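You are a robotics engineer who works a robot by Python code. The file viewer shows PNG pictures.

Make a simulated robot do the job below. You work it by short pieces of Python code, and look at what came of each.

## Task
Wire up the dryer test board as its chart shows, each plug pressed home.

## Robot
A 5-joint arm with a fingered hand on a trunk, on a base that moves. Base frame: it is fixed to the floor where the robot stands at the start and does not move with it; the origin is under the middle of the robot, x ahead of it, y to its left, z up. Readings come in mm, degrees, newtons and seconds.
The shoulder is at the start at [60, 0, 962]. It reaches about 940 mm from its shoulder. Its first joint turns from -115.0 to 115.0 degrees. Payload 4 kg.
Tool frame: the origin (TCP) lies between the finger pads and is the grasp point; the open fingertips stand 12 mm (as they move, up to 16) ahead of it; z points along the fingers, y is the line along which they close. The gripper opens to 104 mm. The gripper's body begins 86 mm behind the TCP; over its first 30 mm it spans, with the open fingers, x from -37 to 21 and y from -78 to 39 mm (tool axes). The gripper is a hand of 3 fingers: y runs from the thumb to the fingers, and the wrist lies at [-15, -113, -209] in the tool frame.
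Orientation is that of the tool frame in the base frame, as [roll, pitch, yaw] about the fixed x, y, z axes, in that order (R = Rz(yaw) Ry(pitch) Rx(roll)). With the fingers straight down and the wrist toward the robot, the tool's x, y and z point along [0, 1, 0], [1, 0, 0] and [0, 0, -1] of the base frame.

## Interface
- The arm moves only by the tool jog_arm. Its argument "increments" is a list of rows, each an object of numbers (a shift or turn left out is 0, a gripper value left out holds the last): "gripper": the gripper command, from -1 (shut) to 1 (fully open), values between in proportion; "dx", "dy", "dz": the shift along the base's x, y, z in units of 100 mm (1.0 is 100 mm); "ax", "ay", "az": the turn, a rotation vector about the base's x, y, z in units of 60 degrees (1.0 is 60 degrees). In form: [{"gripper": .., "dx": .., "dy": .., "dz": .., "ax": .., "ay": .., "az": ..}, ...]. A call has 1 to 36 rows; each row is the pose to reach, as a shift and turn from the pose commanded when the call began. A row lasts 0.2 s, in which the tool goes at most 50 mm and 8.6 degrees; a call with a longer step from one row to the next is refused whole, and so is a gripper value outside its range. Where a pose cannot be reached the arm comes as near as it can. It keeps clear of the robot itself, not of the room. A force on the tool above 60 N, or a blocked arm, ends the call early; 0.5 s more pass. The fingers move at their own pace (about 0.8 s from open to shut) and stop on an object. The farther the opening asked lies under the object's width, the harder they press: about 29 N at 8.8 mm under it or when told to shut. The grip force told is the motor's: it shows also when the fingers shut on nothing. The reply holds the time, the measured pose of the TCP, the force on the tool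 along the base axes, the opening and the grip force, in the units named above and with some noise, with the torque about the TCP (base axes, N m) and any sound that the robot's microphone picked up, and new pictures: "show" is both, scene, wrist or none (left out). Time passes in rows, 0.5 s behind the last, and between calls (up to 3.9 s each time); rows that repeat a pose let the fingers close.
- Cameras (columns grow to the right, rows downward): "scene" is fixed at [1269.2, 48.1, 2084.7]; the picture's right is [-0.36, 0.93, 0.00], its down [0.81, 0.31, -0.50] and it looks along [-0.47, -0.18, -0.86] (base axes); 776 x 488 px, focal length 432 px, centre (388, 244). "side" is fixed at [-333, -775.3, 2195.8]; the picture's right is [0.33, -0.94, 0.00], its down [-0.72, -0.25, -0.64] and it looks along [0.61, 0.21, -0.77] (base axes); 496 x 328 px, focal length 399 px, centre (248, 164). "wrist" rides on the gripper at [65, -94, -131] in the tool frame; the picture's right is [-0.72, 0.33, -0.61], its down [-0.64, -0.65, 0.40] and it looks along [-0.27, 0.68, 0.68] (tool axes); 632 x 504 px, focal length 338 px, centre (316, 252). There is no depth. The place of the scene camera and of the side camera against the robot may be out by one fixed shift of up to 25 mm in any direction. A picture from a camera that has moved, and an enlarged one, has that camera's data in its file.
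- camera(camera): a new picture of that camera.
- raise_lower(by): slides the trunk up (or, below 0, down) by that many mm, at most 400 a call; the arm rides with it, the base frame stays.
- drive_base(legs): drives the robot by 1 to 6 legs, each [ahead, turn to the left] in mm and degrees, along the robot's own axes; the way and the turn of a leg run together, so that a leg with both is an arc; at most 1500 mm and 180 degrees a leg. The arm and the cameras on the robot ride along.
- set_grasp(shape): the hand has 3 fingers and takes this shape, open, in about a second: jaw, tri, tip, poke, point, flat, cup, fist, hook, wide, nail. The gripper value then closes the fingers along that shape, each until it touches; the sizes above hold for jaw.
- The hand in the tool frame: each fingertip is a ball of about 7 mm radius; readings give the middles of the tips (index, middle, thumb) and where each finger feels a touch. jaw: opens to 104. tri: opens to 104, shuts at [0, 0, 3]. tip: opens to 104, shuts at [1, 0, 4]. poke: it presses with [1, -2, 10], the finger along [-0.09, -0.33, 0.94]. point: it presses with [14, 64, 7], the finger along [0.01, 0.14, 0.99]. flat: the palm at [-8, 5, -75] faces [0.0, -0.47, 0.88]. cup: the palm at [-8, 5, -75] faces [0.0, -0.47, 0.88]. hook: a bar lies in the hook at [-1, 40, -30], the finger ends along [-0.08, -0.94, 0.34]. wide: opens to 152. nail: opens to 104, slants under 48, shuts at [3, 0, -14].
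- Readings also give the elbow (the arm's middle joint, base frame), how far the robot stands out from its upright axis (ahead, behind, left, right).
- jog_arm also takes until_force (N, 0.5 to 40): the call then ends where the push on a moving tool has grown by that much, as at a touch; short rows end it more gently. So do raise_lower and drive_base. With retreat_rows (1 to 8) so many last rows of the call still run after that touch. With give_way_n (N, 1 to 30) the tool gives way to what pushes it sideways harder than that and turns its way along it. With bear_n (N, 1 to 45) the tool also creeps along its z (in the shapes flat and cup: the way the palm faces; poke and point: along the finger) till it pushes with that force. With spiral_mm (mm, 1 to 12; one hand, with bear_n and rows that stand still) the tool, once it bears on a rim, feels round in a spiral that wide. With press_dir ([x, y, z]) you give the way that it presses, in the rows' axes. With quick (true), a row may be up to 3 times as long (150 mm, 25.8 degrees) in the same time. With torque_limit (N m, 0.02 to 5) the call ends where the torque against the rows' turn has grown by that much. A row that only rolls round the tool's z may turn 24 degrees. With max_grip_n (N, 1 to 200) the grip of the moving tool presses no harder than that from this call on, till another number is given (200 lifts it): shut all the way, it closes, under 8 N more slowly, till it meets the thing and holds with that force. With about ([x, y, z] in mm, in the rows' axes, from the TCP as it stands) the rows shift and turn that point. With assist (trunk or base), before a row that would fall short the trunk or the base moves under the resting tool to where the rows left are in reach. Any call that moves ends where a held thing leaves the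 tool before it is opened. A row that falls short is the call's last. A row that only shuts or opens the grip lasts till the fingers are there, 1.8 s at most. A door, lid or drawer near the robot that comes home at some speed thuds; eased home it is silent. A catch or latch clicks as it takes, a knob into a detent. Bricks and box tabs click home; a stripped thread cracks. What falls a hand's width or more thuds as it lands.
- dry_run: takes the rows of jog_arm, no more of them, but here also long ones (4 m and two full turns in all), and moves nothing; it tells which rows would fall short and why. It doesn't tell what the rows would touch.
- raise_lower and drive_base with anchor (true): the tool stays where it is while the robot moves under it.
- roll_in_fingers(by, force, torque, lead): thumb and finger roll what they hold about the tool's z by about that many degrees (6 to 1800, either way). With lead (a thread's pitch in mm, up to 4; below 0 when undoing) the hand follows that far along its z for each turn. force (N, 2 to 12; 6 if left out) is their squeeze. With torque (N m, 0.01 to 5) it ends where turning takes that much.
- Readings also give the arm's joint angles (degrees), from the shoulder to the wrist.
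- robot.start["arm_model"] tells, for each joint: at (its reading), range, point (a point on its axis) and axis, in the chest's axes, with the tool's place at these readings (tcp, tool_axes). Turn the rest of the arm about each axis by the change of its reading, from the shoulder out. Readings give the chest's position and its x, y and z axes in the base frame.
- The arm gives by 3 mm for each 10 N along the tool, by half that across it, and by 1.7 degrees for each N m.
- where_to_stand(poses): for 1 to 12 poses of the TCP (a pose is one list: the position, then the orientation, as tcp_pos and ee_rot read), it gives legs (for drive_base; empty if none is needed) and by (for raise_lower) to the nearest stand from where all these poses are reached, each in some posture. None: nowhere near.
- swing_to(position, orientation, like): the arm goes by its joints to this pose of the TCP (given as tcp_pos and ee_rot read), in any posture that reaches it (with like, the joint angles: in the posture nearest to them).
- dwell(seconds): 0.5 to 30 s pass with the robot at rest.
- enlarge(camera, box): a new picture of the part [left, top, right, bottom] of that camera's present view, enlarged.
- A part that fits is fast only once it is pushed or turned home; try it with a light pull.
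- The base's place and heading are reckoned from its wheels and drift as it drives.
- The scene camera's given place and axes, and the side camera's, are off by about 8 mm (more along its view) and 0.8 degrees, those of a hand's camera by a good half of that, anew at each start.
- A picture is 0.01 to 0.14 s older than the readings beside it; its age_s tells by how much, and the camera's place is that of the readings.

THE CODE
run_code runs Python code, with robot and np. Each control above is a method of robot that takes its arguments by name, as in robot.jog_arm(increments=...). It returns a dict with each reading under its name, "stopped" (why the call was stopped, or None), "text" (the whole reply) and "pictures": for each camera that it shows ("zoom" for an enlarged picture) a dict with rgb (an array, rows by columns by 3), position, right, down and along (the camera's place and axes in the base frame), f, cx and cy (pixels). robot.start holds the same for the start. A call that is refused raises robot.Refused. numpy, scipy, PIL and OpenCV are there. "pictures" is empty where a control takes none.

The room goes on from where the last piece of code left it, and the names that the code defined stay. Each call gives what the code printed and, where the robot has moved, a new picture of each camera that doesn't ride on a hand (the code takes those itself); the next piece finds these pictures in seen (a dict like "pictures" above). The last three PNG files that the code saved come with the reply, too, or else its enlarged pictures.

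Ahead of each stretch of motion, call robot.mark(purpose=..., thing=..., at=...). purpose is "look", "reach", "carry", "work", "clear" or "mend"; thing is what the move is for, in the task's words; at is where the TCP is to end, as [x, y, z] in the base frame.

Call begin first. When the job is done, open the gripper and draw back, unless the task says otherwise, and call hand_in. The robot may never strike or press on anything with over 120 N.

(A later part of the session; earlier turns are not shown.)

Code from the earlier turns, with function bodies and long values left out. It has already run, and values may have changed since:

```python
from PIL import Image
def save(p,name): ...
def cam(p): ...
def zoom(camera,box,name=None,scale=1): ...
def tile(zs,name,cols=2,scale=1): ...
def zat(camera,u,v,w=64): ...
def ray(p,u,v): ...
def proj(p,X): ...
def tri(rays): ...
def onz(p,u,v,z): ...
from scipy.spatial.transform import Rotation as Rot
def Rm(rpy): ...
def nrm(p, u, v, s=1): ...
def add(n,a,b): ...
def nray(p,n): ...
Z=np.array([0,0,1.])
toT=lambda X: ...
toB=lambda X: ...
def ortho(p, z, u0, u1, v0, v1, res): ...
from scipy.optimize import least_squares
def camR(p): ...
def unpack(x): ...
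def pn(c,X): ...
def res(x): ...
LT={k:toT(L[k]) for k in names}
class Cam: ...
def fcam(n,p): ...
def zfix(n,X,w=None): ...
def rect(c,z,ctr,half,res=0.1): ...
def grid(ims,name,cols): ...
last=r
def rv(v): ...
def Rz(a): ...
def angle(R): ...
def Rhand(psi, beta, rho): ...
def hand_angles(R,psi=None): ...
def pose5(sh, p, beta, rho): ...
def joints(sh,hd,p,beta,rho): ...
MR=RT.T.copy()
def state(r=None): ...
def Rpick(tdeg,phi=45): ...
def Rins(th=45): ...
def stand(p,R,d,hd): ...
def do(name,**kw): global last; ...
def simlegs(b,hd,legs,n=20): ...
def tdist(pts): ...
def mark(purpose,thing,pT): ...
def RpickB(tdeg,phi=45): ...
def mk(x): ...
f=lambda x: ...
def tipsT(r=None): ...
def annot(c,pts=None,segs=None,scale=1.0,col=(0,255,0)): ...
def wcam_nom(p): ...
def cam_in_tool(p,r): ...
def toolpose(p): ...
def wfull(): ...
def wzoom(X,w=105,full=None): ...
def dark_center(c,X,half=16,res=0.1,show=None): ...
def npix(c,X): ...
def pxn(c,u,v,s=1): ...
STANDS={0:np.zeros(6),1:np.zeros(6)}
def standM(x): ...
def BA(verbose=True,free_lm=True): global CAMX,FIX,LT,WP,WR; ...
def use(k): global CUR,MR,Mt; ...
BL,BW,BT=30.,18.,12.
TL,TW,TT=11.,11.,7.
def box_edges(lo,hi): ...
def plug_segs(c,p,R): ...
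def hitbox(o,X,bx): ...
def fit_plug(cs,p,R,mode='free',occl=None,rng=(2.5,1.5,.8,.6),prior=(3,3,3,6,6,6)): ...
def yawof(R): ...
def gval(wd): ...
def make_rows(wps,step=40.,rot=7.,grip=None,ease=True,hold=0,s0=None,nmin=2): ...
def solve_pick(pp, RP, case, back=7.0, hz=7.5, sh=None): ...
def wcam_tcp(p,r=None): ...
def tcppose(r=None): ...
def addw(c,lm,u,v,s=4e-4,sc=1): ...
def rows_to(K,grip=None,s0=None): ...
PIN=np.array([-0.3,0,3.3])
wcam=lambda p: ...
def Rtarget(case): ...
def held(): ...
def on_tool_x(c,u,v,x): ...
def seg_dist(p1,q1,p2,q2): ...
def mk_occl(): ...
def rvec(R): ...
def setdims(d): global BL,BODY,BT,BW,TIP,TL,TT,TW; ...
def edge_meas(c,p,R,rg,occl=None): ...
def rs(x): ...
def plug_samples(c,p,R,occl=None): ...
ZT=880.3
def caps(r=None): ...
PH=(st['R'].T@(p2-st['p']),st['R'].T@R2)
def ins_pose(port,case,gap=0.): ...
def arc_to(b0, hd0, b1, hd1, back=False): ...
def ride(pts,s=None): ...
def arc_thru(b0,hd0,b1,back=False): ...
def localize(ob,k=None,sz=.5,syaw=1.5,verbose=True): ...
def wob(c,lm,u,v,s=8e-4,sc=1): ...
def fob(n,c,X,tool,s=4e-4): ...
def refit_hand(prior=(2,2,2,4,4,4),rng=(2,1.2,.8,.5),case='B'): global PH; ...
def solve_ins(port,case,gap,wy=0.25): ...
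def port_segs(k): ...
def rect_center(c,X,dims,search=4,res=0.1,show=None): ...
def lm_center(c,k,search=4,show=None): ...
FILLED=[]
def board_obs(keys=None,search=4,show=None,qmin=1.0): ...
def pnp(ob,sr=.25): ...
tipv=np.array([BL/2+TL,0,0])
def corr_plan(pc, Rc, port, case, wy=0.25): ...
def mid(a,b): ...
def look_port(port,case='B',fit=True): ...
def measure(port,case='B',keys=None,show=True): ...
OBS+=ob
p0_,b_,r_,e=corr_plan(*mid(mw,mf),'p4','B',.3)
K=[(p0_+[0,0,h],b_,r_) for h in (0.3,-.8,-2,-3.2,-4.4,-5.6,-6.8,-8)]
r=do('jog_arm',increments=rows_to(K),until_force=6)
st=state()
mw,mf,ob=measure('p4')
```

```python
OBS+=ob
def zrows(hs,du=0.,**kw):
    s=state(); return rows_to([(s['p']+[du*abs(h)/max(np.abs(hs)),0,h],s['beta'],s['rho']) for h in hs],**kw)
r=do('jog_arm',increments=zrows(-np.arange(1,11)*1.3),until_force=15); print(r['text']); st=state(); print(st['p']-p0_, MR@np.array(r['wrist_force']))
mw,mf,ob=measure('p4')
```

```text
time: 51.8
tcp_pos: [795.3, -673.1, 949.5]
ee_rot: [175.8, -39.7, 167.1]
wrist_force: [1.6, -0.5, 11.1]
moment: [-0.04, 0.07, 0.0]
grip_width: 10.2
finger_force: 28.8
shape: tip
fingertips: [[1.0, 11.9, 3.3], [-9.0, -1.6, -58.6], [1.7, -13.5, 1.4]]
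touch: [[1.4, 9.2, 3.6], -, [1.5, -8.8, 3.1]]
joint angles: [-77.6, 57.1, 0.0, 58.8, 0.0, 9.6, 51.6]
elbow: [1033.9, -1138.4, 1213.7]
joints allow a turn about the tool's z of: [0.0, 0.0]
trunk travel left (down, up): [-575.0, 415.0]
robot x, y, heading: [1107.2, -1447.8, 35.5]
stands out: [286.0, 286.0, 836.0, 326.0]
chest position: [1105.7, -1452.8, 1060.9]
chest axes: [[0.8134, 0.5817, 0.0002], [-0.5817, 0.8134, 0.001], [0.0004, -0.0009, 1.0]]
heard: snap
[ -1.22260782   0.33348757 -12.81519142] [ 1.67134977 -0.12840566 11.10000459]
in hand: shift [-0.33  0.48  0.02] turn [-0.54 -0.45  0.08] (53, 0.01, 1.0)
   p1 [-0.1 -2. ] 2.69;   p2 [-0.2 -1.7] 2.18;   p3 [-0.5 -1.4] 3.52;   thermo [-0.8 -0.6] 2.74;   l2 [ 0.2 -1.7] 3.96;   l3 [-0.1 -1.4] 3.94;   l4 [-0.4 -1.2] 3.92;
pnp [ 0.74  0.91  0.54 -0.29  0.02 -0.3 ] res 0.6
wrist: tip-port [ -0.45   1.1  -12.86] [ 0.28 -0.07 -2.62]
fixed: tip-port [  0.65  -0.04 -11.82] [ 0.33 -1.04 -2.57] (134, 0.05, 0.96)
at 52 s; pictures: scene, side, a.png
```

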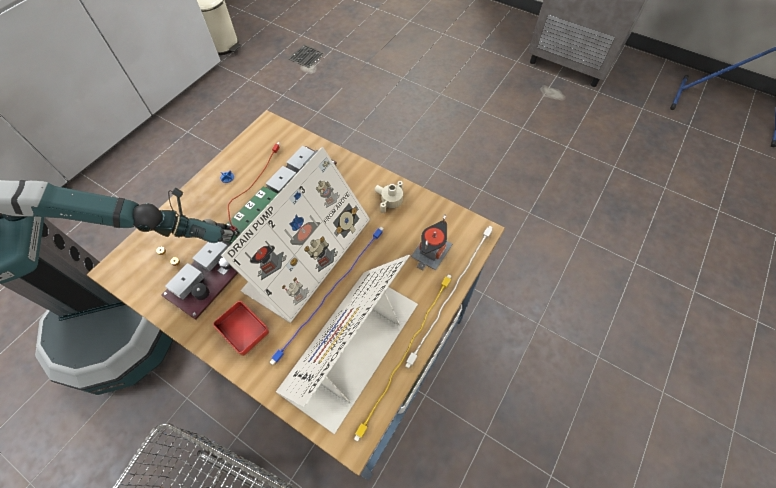

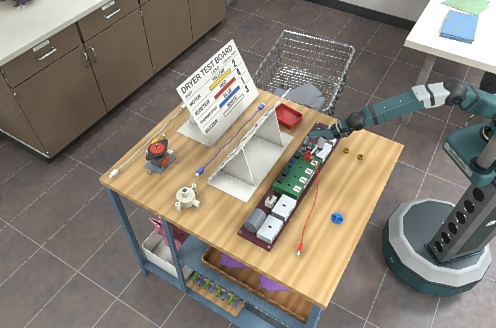

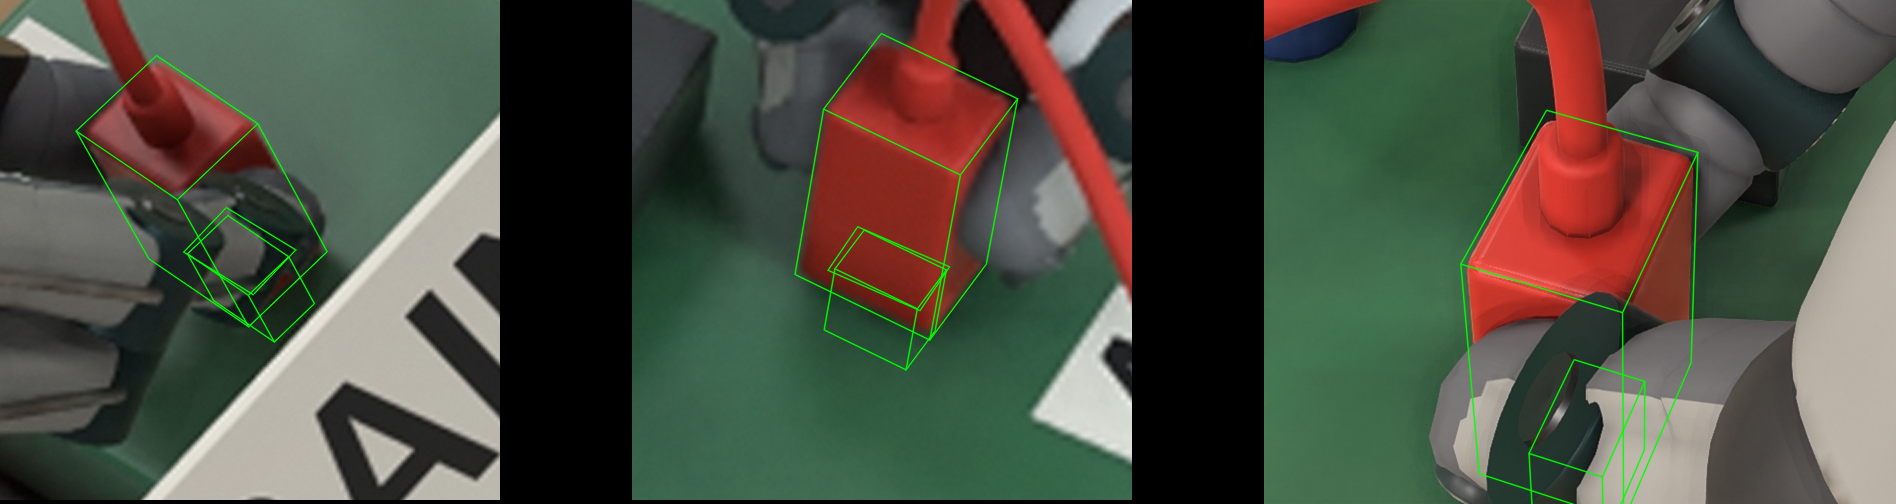

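```python
z0=state()['p'][2]
r=do('jog_arm',increments=zrows([4,7.5,10,10,10])); print(r['text']); print(state()['p'][2]-z0)
c2=zfix('side',LT['p4']+[0,0,10],42)
cs=[zfix('scene',[150,170,888],90),zfix('side',[150,170,888],60)]
grid([annot(c2,scale=1.5),annot(cs[0]),annot(cs[1],scale=1.5)],'a.png',2)
```

```text
time: 52.9
tcp_pos: [794.1, -672.3, 950.1]
ee_rot: [176.4, -39.3, 166.7]
wrist_force: [0.6, -2.7, 0.0]
mean force: [0.23, -3.26, -0.59]
moment: [-0.02, 0.03, -0.04]
grip_width: 10.2
finger_force: 29.0
shape: tip
fingertips: [[1.0, 11.9, 3.3], [-9.0, -1.6, -58.6], [1.3, -14.3, 3.4]]
touch: [[1.3, 8.1, 3.7], -, [0.7, -10.0, 3.0]]
joint angles: [-77.6, 57.0, 0.0, 58.3, 0.0, 10.6, 51.6]
elbow: [1033.9, -1138.4, 1213.7]
joints allow a turn about the tool's z of: [0.0, 0.0]
trunk travel left (down, up): [-575.0, 415.0]
robot x, y, heading: [1107.2, -1447.9, 35.5]
stands out: [286.0, 286.0, 836.0, 326.0]
chest position: [1105.2, -1452.5, 1061.6]
chest axes: [[0.8133, 0.5818, 0.0002], [-0.5818, 0.8133, -0.0001], [-0.0002, 0.0, 1.0]]
0.5999642202388031
at 53 s; pictures: scene, side, a.png
```

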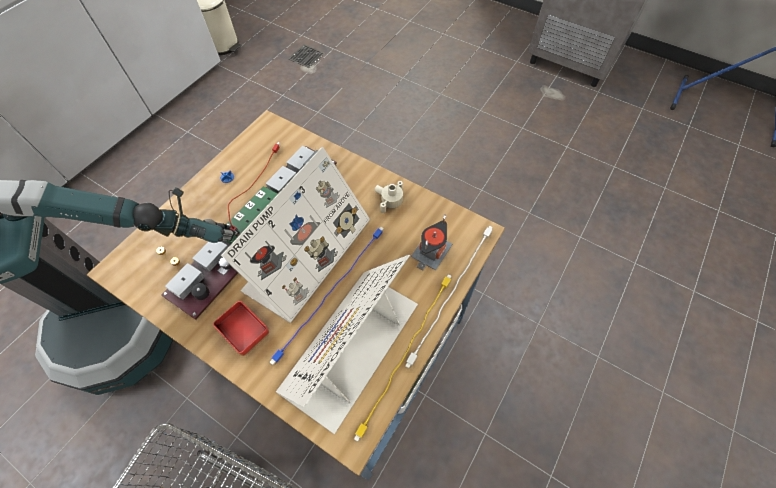

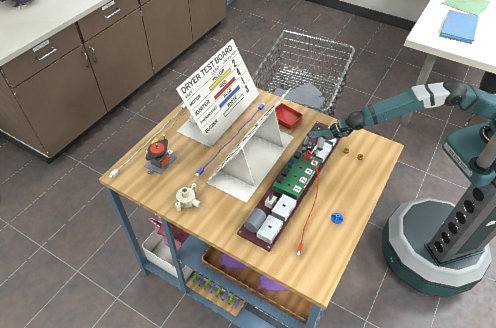

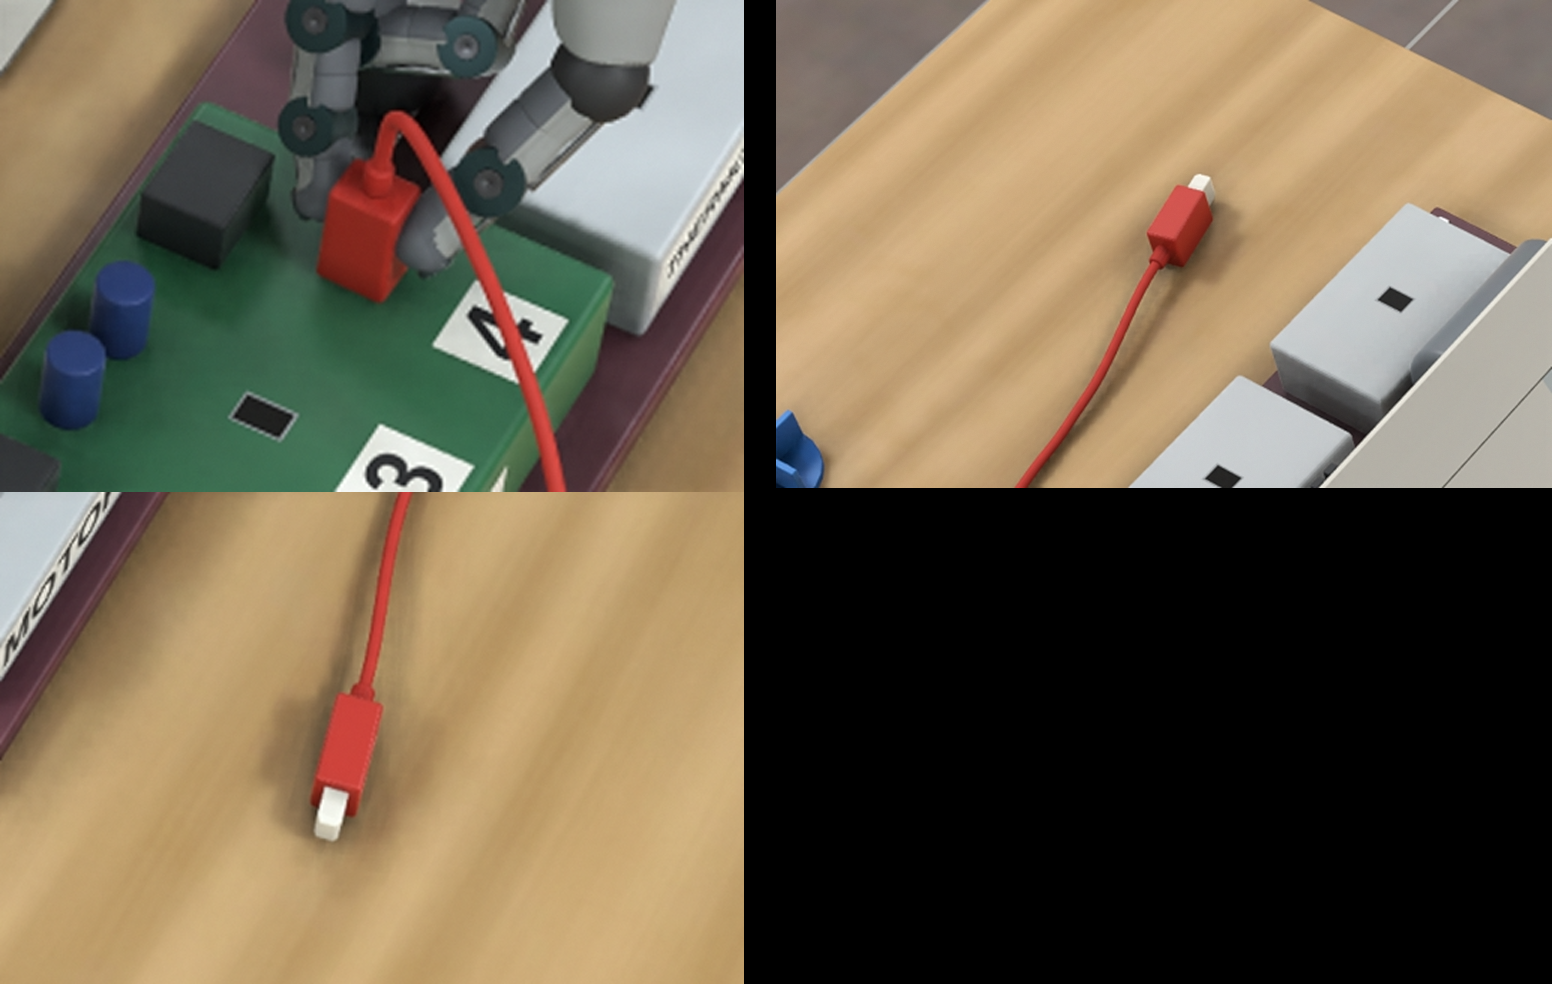

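```python
r=do('jog_arm',increments=zrows([2,3.5,3.5,3.5])); print(r.get('mean force'),r.get('heard'),state()['p'][2]-z0)
def find_plug(X,yaws,side=False,cs=None):
    cs=cs or [zfix('scene',X),zfix('side',X)]; best=None
    for yw in yaws:
        R=Rz(yw)@(rv([90,0,0]) if side else np.eye(3)); a,b,q=fit_plug(cs,np.array(X,float),R,'flat',rng=(4,2.5,1.5,.8,.6),prior=(5,5,2,4,4,8))
        if best is None or q[0]*q[2]>best[2][0]*best[2][2]: best=(a,b,q)
    a,b,q=best; print('plug',a.round(1),'yaw',round(yawof(b),1),q); return a,b,cs
X=tri([cs[0].ray(1181-776,225),cs[1].ray(346/1.5,(755-492)/1.5)])[0]; print(X); X[2]=ZT+9
pp,RP,cs=find_plug(X,[198],True)
grid([annot(c,None,plug_segs(c,pp,RP),scale=s_) for c,s_ in zip(cs,(1,1.5))],'a.png',2)
held_ok=r['mean force'][2]<-1.5 and state()['p'][2]-z0<2.5; print(held_ok)
if held_ok:
    st=state(); back=st['p']-st['R'][:,2]*70
    mark('clear','red lead plug',[590,200,1060])
    rows=zrows([-3.5,-3.5],grip=gval(25))
    s0=dict(st); s0['p']=st['p']+[0,0,0]
    rw,Q=make_rows([(st['p']-st['R'][:,2]*25+[0,0,-3.5],st['beta'],st['rho']),(back,st['beta'],st['rho']),(np.array([590,200,1060.]),124.4,59)],step=30,grip=lambda t:gval(25 if t<.5 else 34))
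    r=do('jog_arm',increments=rows+rw); print(r['text']); FILLED.append('p4')
    c2=zfix('side',LT['p4']+[0,0,10],60); c1=zfix('scene',LT['p4']+[0,0,10],90); grid([annot(c1),annot(c2,scale=1.5)],'b.png',2)
```

```text
[-1.51, -1.97, -6.26] None 0.39996124441290704
[139.65233699 172.13323437 890.34598473]
plug [140.2 172.1 890.1] yaw -166.5 (329, 0.09, 1.0)
True
time: 56.6
tcp_pos: [851.1, -813.6, 1064.0]
ee_rot: [179.1, -45.4, 161.0]
wrist_force: [0.2, 0.6, 0.3]
moment: [0.04, 0.01, -0.01]
grip_width: 33.0
finger_force: 0.0
shape: tip
fingertips: [[0.0, 24.1, 4.1], [-8.6, -3.6, -47.5], [0.4, -25.0, 3.4]]
joint angles: [-77.9, 22.4, 0.0, 100.5, 0.0, 0.8, 58.8]
elbow: [1089.0, -1265.8, 1361.5]
joints allow a turn about the tool's z of: [0.0, 0.0]
trunk travel left (down, up): [-575.0, 415.0]
robot x, y, heading: [1107.2, -1447.8, 35.5]
stands out: [286.0, 286.0, 695.0, 326.0]
chest position: [1104.5, -1452.2, 1061.4]
chest axes: [[0.8135, 0.5816, 0.0], [-0.5816, 0.8135, -0.0003], [-0.0002, 0.0002, 1.0]]
at 57 s; pictures: scene, side, a.png, b.png
```

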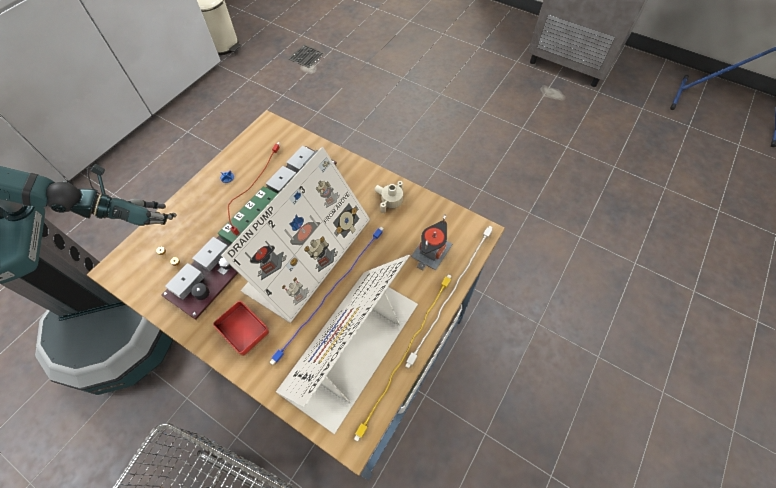

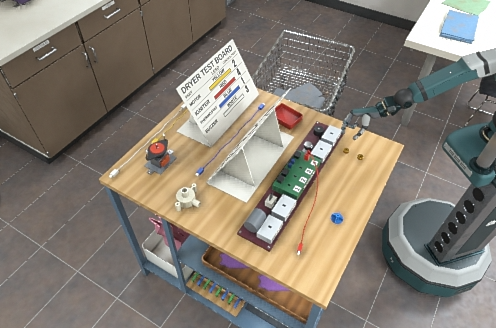

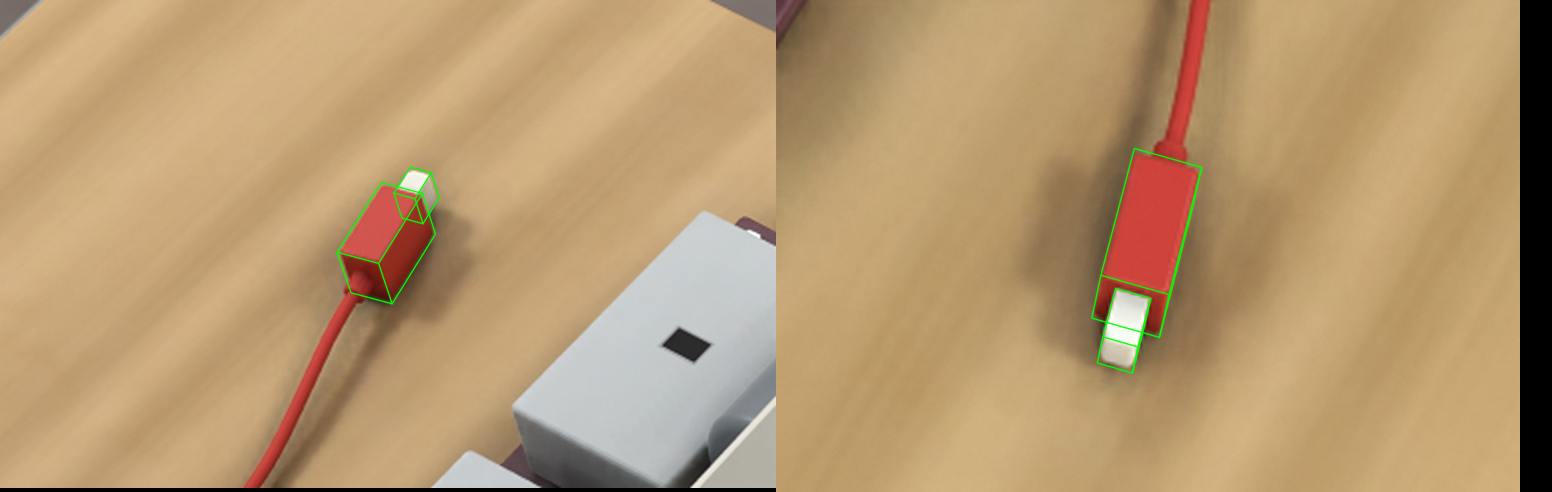

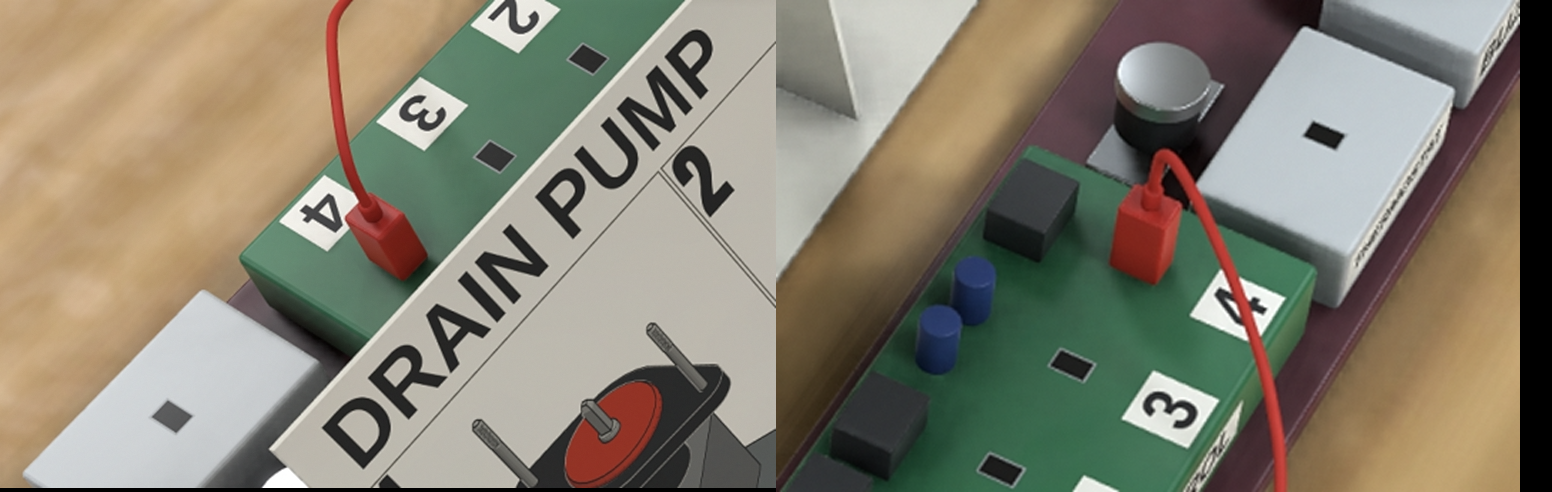

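```python
ZT=881.0
def solve_pick(pp,RP,case,back=6.,hz=8.3,sh=None,skew=0.):
    sh=state()['sh'] if sh is None else sh; t=yawof(RP)+skew; pin=pp-RP[:,0]*back; pin[2]=ZT+hz
    mk=(RpickB if case=='B' else Rpick)
    def f(x):
        R=mk(t,x[0]); p=pin-R@PIN; return Rot.from_matrix(pose5(sh,p,x[1],x[2])[0]@R.T).as_rotvec()
    s=least_squares(f,[45,124,-59 if case=='B' else 59]); R=mk(t,s.x[0])
    return pin-R@PIN,R,s.x,np.degrees(np.linalg.norm(s.fun))
PIN=np.array([0.,-0.5,4.])
def pick_target(PHr,heading):
    best=None
    for sg in(1,-1):
        X=-Z;Y=np.array([0,sg*1.,0]);T=np.stack([X,Y,np.cross(X,Y)],1); a=hand_angles(T@PHr.T)[0]; d=abs((a-heading+180)%360-180)
        if best is None or d<best[0]: best=(d,T)
    return best[1]
def Rtarget(case=None): return TGT
def ins_from(sh,ph,port,T,gap=0,wy=.25):
    tipt=ph[0]+ph[1]@tipv; G=LT[port]+[0,0,gap]
    def f(x,full=False):
        p=G-T@ph[1].T@tipt
        for _ in range(3): R=pose5(sh,p,x[0],x[1])[0]; p=G-R@tipt
        e=rvec(R@ph[1]@T.T); return (p,R,e) if full else e*[1,1,wy]
    x=least_squares(f,hand_angles(T@ph[1].T)[1:]).x; p,R,e=f(x,True); return p,x[0],x[1],e
for shu,shv in [(760,-320),(790,-320),(820,-310),(820,-285),(790,-290)]:
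    sh=np.array([shu,shv,1062.])
    for sk in(0,-2,-4,-6,-8):
        pg,Rg,xg,e=solve_pick(pp,RP,'A',hz=9,sh=sh,skew=sk); ph=(Rg.T@(pp-pg),Rg.T@RP); T=pick_target(ph[1],135)
        p,b_,r_,er=ins_from(sh,ph,'igniter',T)
        print(shu,shv,sk,'phi',xg[0].round(1),'Dpick',joints(sh,90,pg,xg[1],xg[2])[1].round(),'ins yaw err',er[2].round(1),'D',joints(sh,90,p,b_,r_)[1].round(),round(b_),round(r_))
```

```text
760 -320 0 phi 31.7 Dpick 623.0 ins yaw err -0.0 D 595.0 115 -70
760 -320 -2 phi 34.4 Dpick 617.0 ins yaw err -1.7 D 598.0 115 -66
760 -320 -4 phi 37.3 Dpick 611.0 ins yaw err -3.6 D 600.0 116 -62
760 -320 -6 phi 40.5 Dpick 604.0 ins yaw err -5.9 D 603.0 117 -58
760 -320 -8 phi 44.1 Dpick 597.0 ins yaw err -8.5 D 606.0 118 -54
790 -320 0 phi 33.6 Dpick 643.0 ins yaw err 0.9 D 618.0 116 -68
790 -320 -2 phi 36.4 Dpick 636.0 ins yaw err -0.9 D 621.0 117 -64
790 -320 -4 phi 39.5 Dpick 630.0 ins yaw err -3.1 D 624.0 118 -61
790 -320 -6 phi 43.0 Dpick 623.0 ins yaw err -5.6 D 627.0 119 -56
790 -320 -8 phi 46.9 Dpick 615.0 ins yaw err -8.6 D 631.0 120 -51
820 -310 0 phi 36.2 Dpick 655.0 ins yaw err 1.9 D 636.0 118 -66
820 -310 -2 phi 39.3 Dpick 648.0 ins yaw err -0.2 D 639.0 119 -62
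820 -310 -4 phi 42.7 Dpick 641.0 ins yaw err -2.7 D 643.0 120 -58
820 -310 -6 phi 46.6 Dpick 634.0 ins yaw err -5.7 D 647.0 121 -53
820 -310 -8 phi 51.2 Dpick 626.0 ins yaw err -9.3 D 652.0 122 -48
820 -285 0 phi 38.3 Dpick 636.0 ins yaw err 2.2 D 623.0 120 -64
820 -285 -2 phi 41.6 Dpick 629.0 ins yaw err -0.1 D 626.0 121 -60
820 -285 -4 phi 45.4 Dpick 622.0 ins yaw err -2.9 D 631.0 122 -56
820 -285 -6 phi 49.7 Dpick 614.0 ins yaw err -6.3 D 635.0 123 -50
820 -285 -8 phi 54.8 Dpick 607.0 ins yaw err -10.5 D 641.0 124 -44
790 -290 0 phi 35.9 Dpick 620.0 ins yaw err 1.5 D 600.0 118 -66
790 -290 -2 phi 39.0 Dpick 613.0 ins yaw err -0.6 D 604.0 119 -62
790 -290 -4 phi 42.4 Dpick 606.0 ins yaw err -3.0 D 607.0 120 -58
790 -290 -6 phi 46.2 Dpick 599.0 ins yaw err -5.9 D 611.0 121 -53
790 -290 -8 phi 50.7 Dpick 591.0 ins yaw err -9.4 D 616.0 122 -48
at 57 s; pictures: none, as the robot has not moved
```

```python
st=state(); ims=[]
for n in('scene','side'):
    c=zfix(n,[*st['base'],150],230 if n=='scene' else 150)
    segs=[]
    for R_,z in((286,100),(326,100)):
        q=[np.array([*(st['base']+R_*np.array([np.cos(a),np.sin(a)])),z]) for a in np.linspace(0,2*np.pi,49)]; segs+=list(zip(q[:-1],q[1:]))
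    ims.append(annot(c,None,segs,scale=1 if n=='scene' else 1.5))
grid(ims,'a.png',2)
```

```text
at 57 s; pictures: a.png
```

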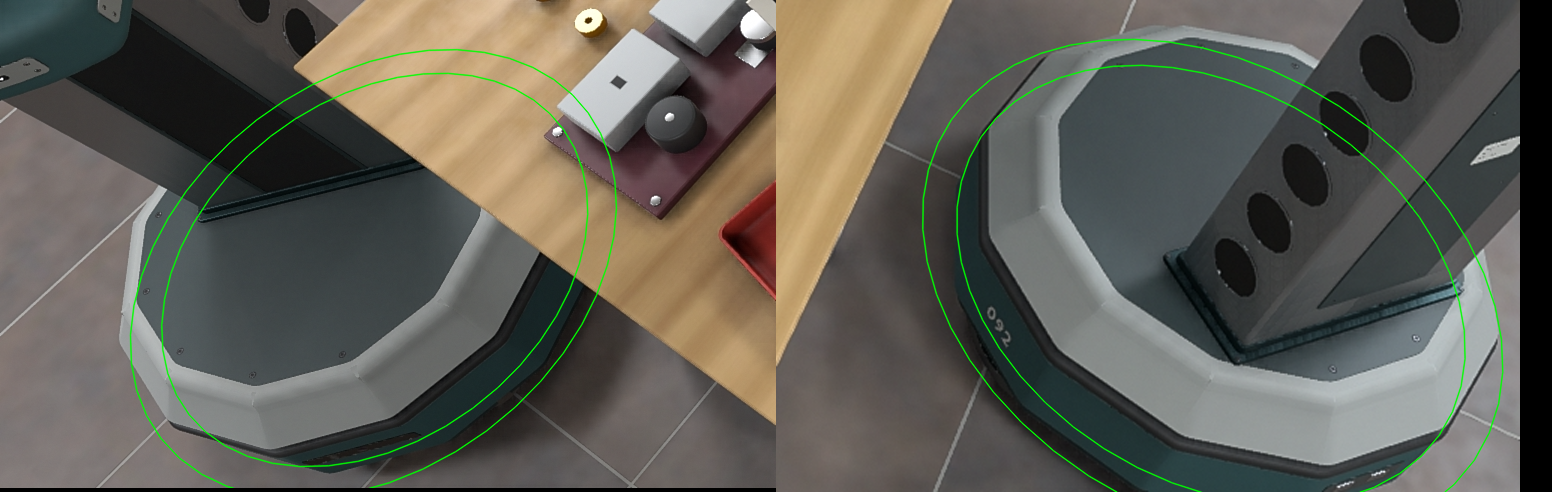

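```python
def tst(b1,hd1,back=False):
    s=state(); d=np.asarray(b1)-s['base']; a=np.degrees(np.arctan2(d[1],d[0]))+(180 if back else 0); w_=lambda x:float(round((x+180)%360-180,1))
    return [[0.,w_(a-s['hd'])],[float(round(np.linalg.norm(d)*(-1 if back else 1),1)),0.],[0.,w_(hd1-a)]]
def drive(legs,**kw):
    s=state(); pts=simlegs(s['base'],s['hd'],legs); print('legs',legs,'min clearance',tdist(pts).min().round(),'end',pts[-1].round())
    r=do('drive_base',legs=legs,**kw); k=max(STANDS)+1; STANDS[k]=STANDS[CUR].copy(); use(k); s=state()
    print('stopped',r['stopped'],'cut',r.get('cut short'),'heard',r.get('heard'),'base',s['base'].round(),round(s['hd'],1),'tcp',s['p'].round(),'t',r['time']); return r
mark('reach','red lead plug',pp)
r=drive(tst([800,-362],60,back=True))
sh_=[]; ob=board_obs(search=14,show=sh_); grid(sh_,'a.png',5)
w=wfull(); cw=wcam(w); Image.fromarray(annot(cw,np.array([LT[k] for k in LT]),plug_segs(cw,pp,RP),scale=2)).save('b.png')
```

```text
legs [[0.0, -49.8], [-180.0, 0.0], [0.0, 61.3]] min clearance 362.0 end [ 800. -362.   60.]
stopped None cut None heard None base [ 803. -360.] 60.7 tcp [ 300.  110. 1064.] t 63.1
   motor [-1.5 -4.2] 1.89;
at 63 s; pictures: scene, side, a.png, b.png
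```

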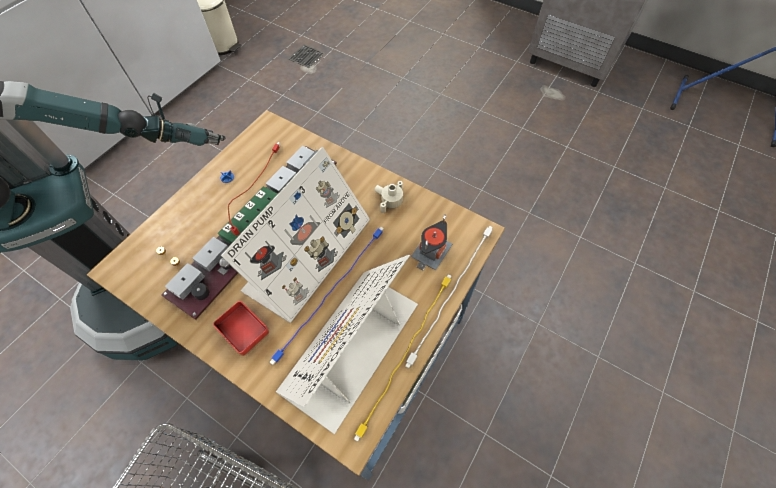

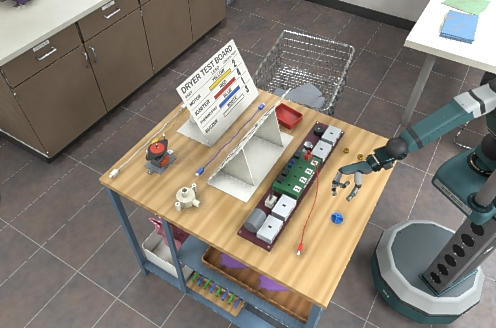

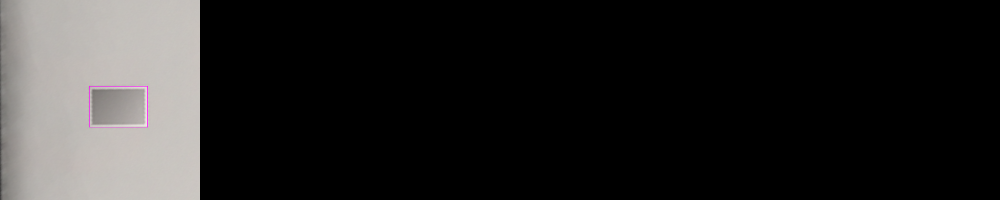

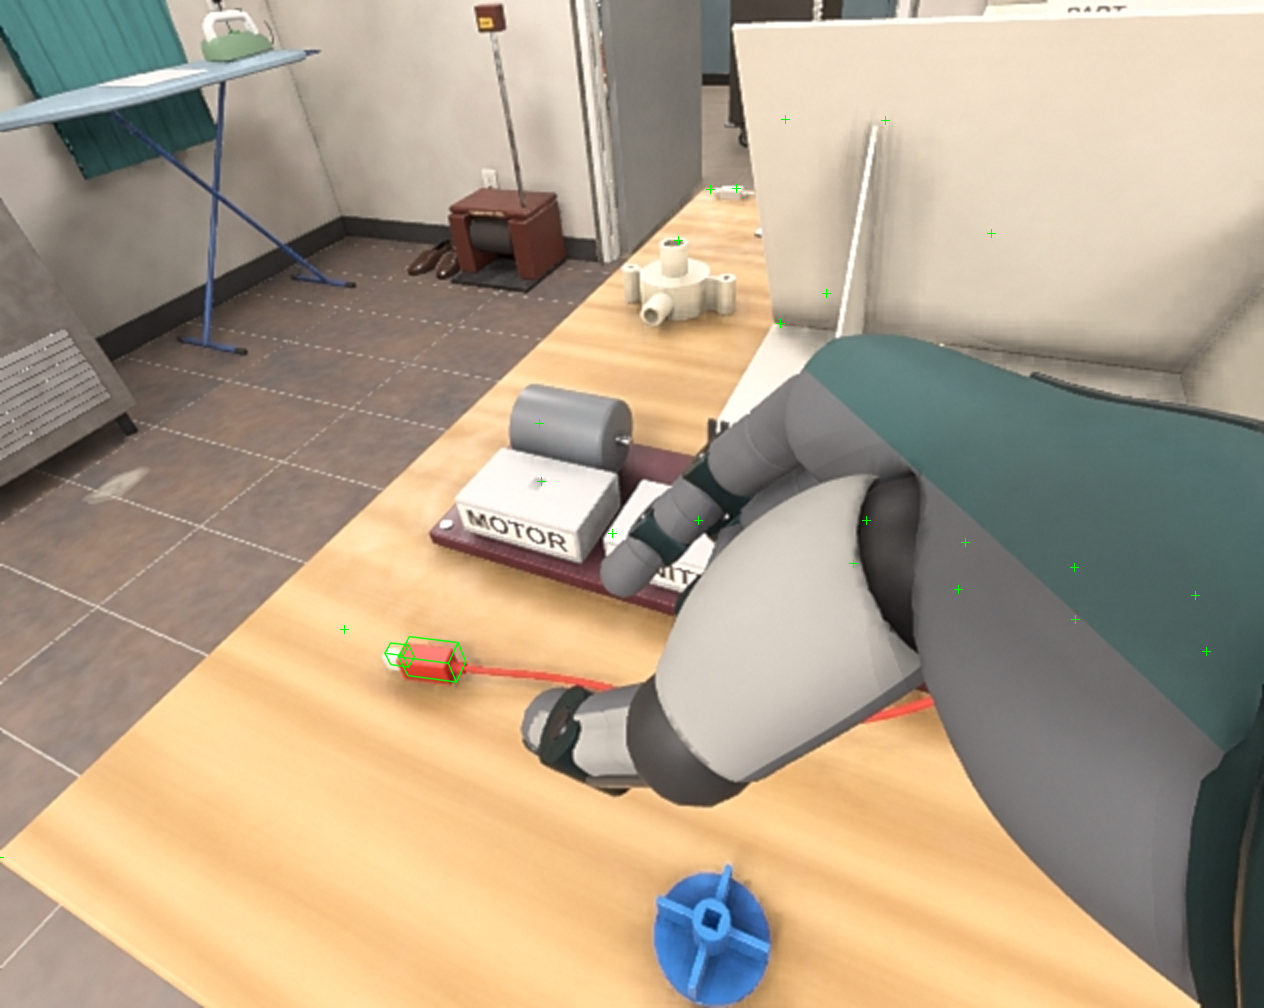

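```python
def plug_wob(pp,RP,rng=(5,3,1.5,.8,.5),s=8e-4):
    c=wzoom(pp,105); a,b,q=fit_plug([c],pp,RP,'flat',rng=rng,prior=(8,8,2,3,3,3),occl=mk_occl()); print('wrist sees plug off by',(a-pp).round(1),round(yawof(b)-yawof(RP),1),q)
    return dict(cam='wrist',X=pp.copy(),pose=tcppose(),stand=CUR,n=npix(c,a),s=s),annot(c,None,plug_segs(c,a,b))
o1,im=plug_wob(pp,RP); localize(ob+[o1,wob(cw,'housing',675,242,2e-3,2)])
st=state()
from scipy.optimize import brentq
def yawerr(sk,case,port,hd,hz):
    pg,Rg,xg,e=solve_pick(pp,RP,case,hz=hz,skew=sk); ph=(Rg.T@(pp-pg),Rg.T@RP); return ins_from(state()['sh'],ph,port,pick_target(ph[1],hd))[3][2]
sk=brentq(yawerr,-8,3,args=('A','igniter',135,9.3)); pg,Rg,xg,e=solve_pick(pp,RP,'A',hz=9.3,skew=sk); print(sk,pg,xg,joints(st['sh'],st['hd'],pg,xg[1],xg[2])[:2])
rows,Q=make_rows([(pg+[25,-8,75],xg[1],xg[2]),(pg+[0,0,22],xg[1],xg[2])],step=30,grip=gval(30)); print(len(rows))
r=do('jog_arm',increments=rows); print(r['stopped'],state()['p']-pg)
o1,im=plug_wob(pp,RP); tp=tipsT(); c1=zfix('scene',pp+[0,0,10],64); c2=zfix('side',pp+[0,0,10],42)
grid([annot(c1,tp),annot(c2,tp,scale=1.5),im],'a.png',2)
```

```text
wrist sees plug off by [-4.1 -1.1 -5.1] 0.3 (165, 0.02, 1.0)
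stand 3 [-11.7   15.16   0.34   0.86] sd [0.46 0.8  0.47 0.17] [('motor', [1.0, -0.8]), ('wrist', [-0.9, 0.6]), ('housing', [-0.8, 0.0])]
-1.9492291581706775 [148.444919   174.53417672 893.36257357] [ 40.035735   127.69586965  54.38569291] (array([-81.75835311,  64.47087549,  53.14253986,  10.0824543 ,
        54.38569291]), np.float64(654.1539619010068))
10
None [ 1.41360946  1.5264437  20.98201747]
wrist sees plug off by [-1.7  2.8 -3.4] -0.2 (117, 0.02, 1.0)
at 66 s; pictures: scene, side, a.png
```

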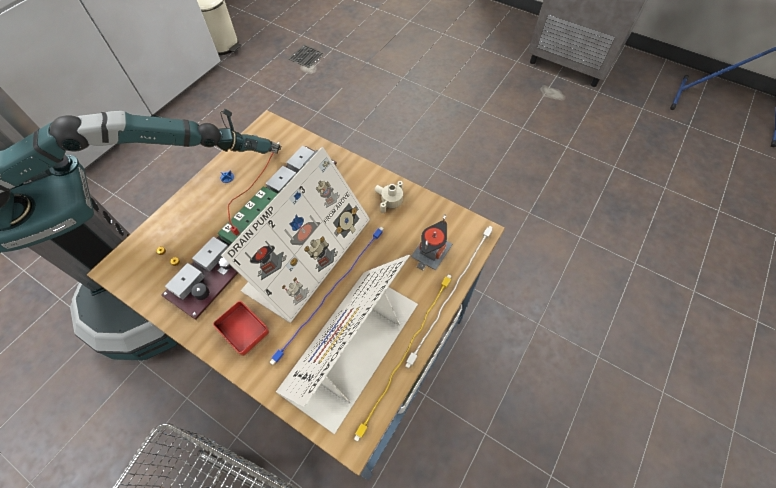

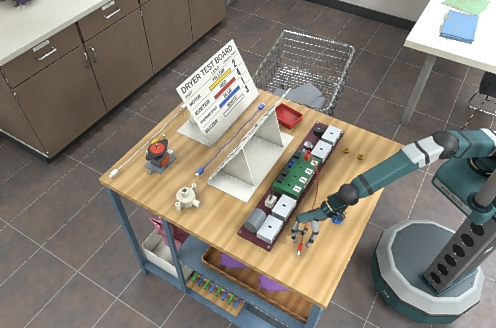

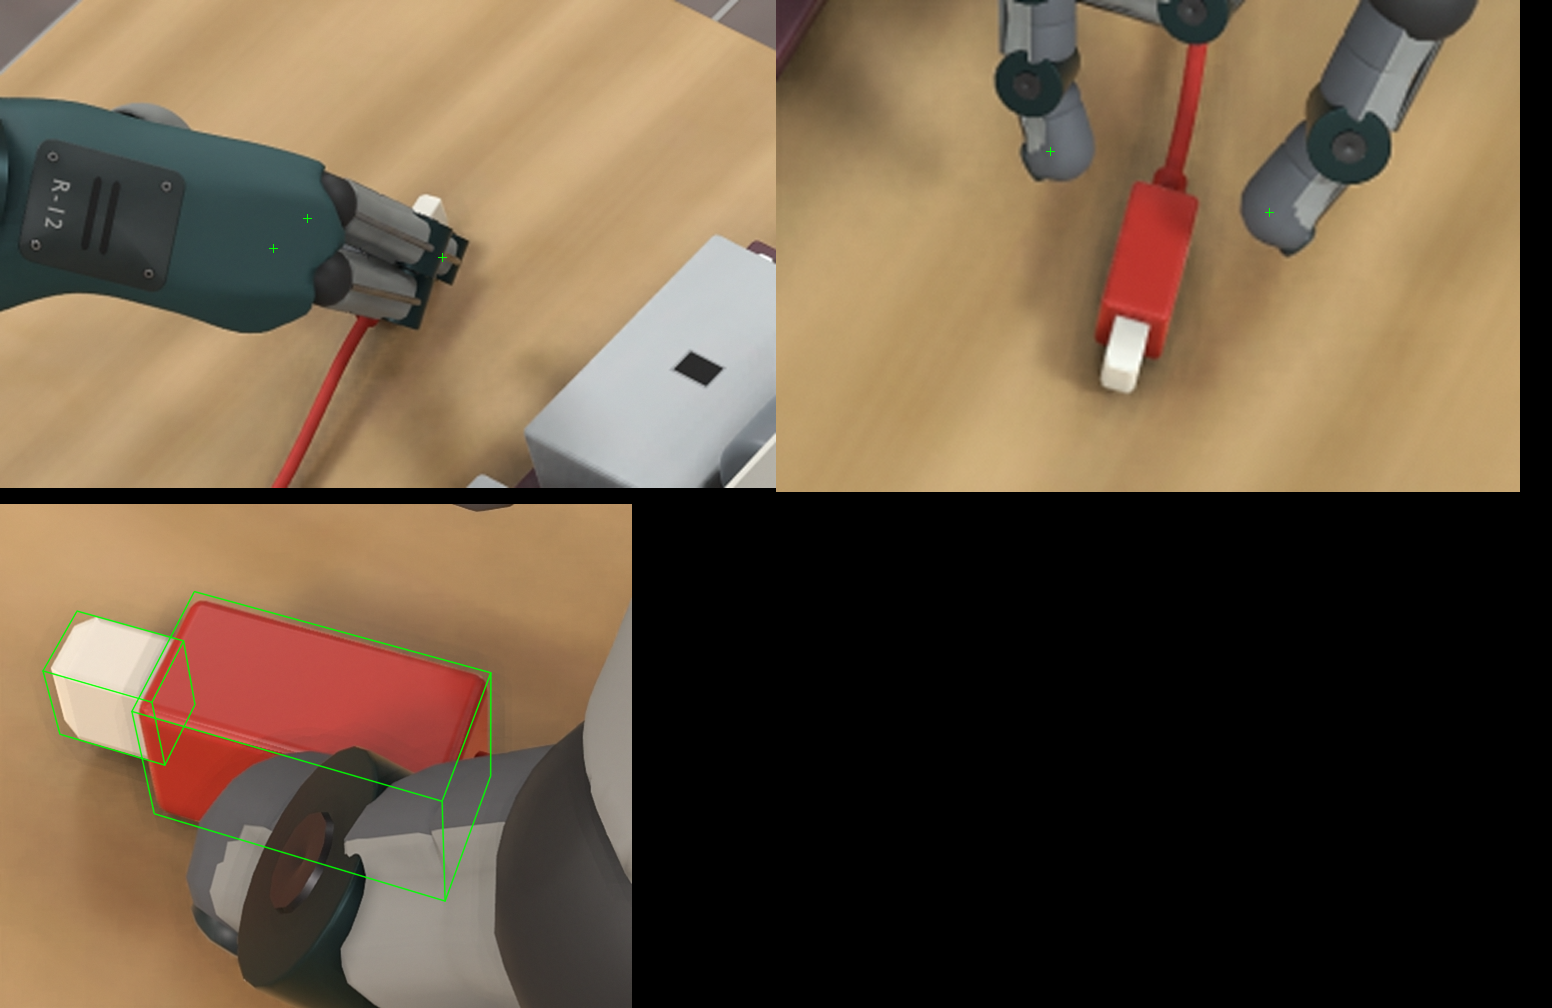

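```python
cP=wzoom(pp,105); a,b,q=fit_plug([cP],pp,RP,'flat',rng=(3,1.5,.8,.5),prior=(8,8,2,3,3,3),occl=mk_occl())
D=edge_meas(cP,a,b,.5,mk_occl())
def rs(x):
    p_=np.array([x[6],x[7],pp[2]]); R_=rv(x[8:11])@b; out=[]
    for c,X,n,q,k,bi in D:
        X2=X*x[:3]/[BL,BW,BT] if bi==0 else np.array([x[0]/2+(X[0]-BL/2)*x[3]/TL,X[1]*x[4]/TW,X[2]*x[5]/TT])
        out.append((c.proj(p_+R_@X2)-q)@n/k/.05)
    return np.array(out+list(x[8:11]/[.3,.3,2])+list((x[:6]-[BL,BW,BT,TL,TW,TT])/1.))
s=least_squares(rs,[BL,BW,BT,TL,TW,TT,*a[:2],0,0,0],loss='cauchy'); print(s.x.round(2),pp,np.median(np.abs(s.fun))*.05)
off=np.array([s.x[6]-pp[0],s.x[7]-pp[1],0]); print(off)
pg,Rg,xg,e=solve_pick(pp+off,RP,'A',hz=9.3,skew=sk)
K=[(pg+[0,0,h],xg[1],xg[2]) for h in (12,5,2,0.7,0)]
r=do('jog_arm',increments=rows_to(K),until_force=2.5); print(r['stopped'],r.get('touch'),state()['p']-pg,tipsT().round(1))
r=do('jog_arm',increments=[dict(gripper=-1.)]*2); print(r['text']); st=state()
PH=(st['R'].T@(pp+off-st['p']),st['R'].T@RP)
c2=zfix('side',pp+[0,0,10],42); cz=wzoom(pp,130); pe,Re=held()
grid([annot(c2,tipsT(),scale=1.5),annot(cz,None,plug_segs(cz,pe,Re))],'a.png',2)
```

```text
[ 2.9500e+01  1.7370e+01  1.3700e+01  1.1000e+01  1.0780e+01  6.9600e+00
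  1.3982e+02  1.7341e+02 -8.0000e-02  1.3000e-01  2.8000e-01] [140.19192684 172.12135411 890.05174957] 0.007257704687228858
[-0.3717749   1.29022174  0.        ]
None None [-2.10188435 -1.14500103  2.77743978] [[138.6 196.2 892.9]
 [183.  178.7 927. ]
 [148.8 152.  893.6]]
time: 69.0
tcp_pos: [411.1, -741.9, 895.7]
ee_rot: [-179.7, -40.0, 178.8]
wrist_force: [-0.1, -0.3, 0.1]
mean force: [0.12, 0.2, 0.0]
moment: [-0.01, 0.03, -0.01]
grip_width: 8.6
finger_force: 28.7
shape: tip
fingertips: [[0.6, 8.6, 3.9], [-8.9, -3.2, -53.6], [-0.7, -13.5, 2.3]]
touch: [[0.9, 4.6, 2.4], -, [-0.5, -8.4, 1.2]]
joint angles: [-81.8, 64.3, 0.0, 53.0, 0.0, 10.5, 54.5]
elbow: [768.8, -1113.6, 1173.6]
joints allow a turn about the tool's z of: [0.0, 0.0]
trunk travel left (down, up): [-575.0, 415.0]
robot x, y, heading: [932.8, -1404.5, 47.7]
stands out: [286.0, 286.0, 853.0, 326.0]
chest position: [932.9, -1407.1, 1061.7]
chest axes: [[0.6733, 0.7394, 0.0], [-0.7394, 0.6733, -0.0003], [-0.0002, 0.0002, 1.0]]
at 69 s; pictures: scene, side, a.png
```

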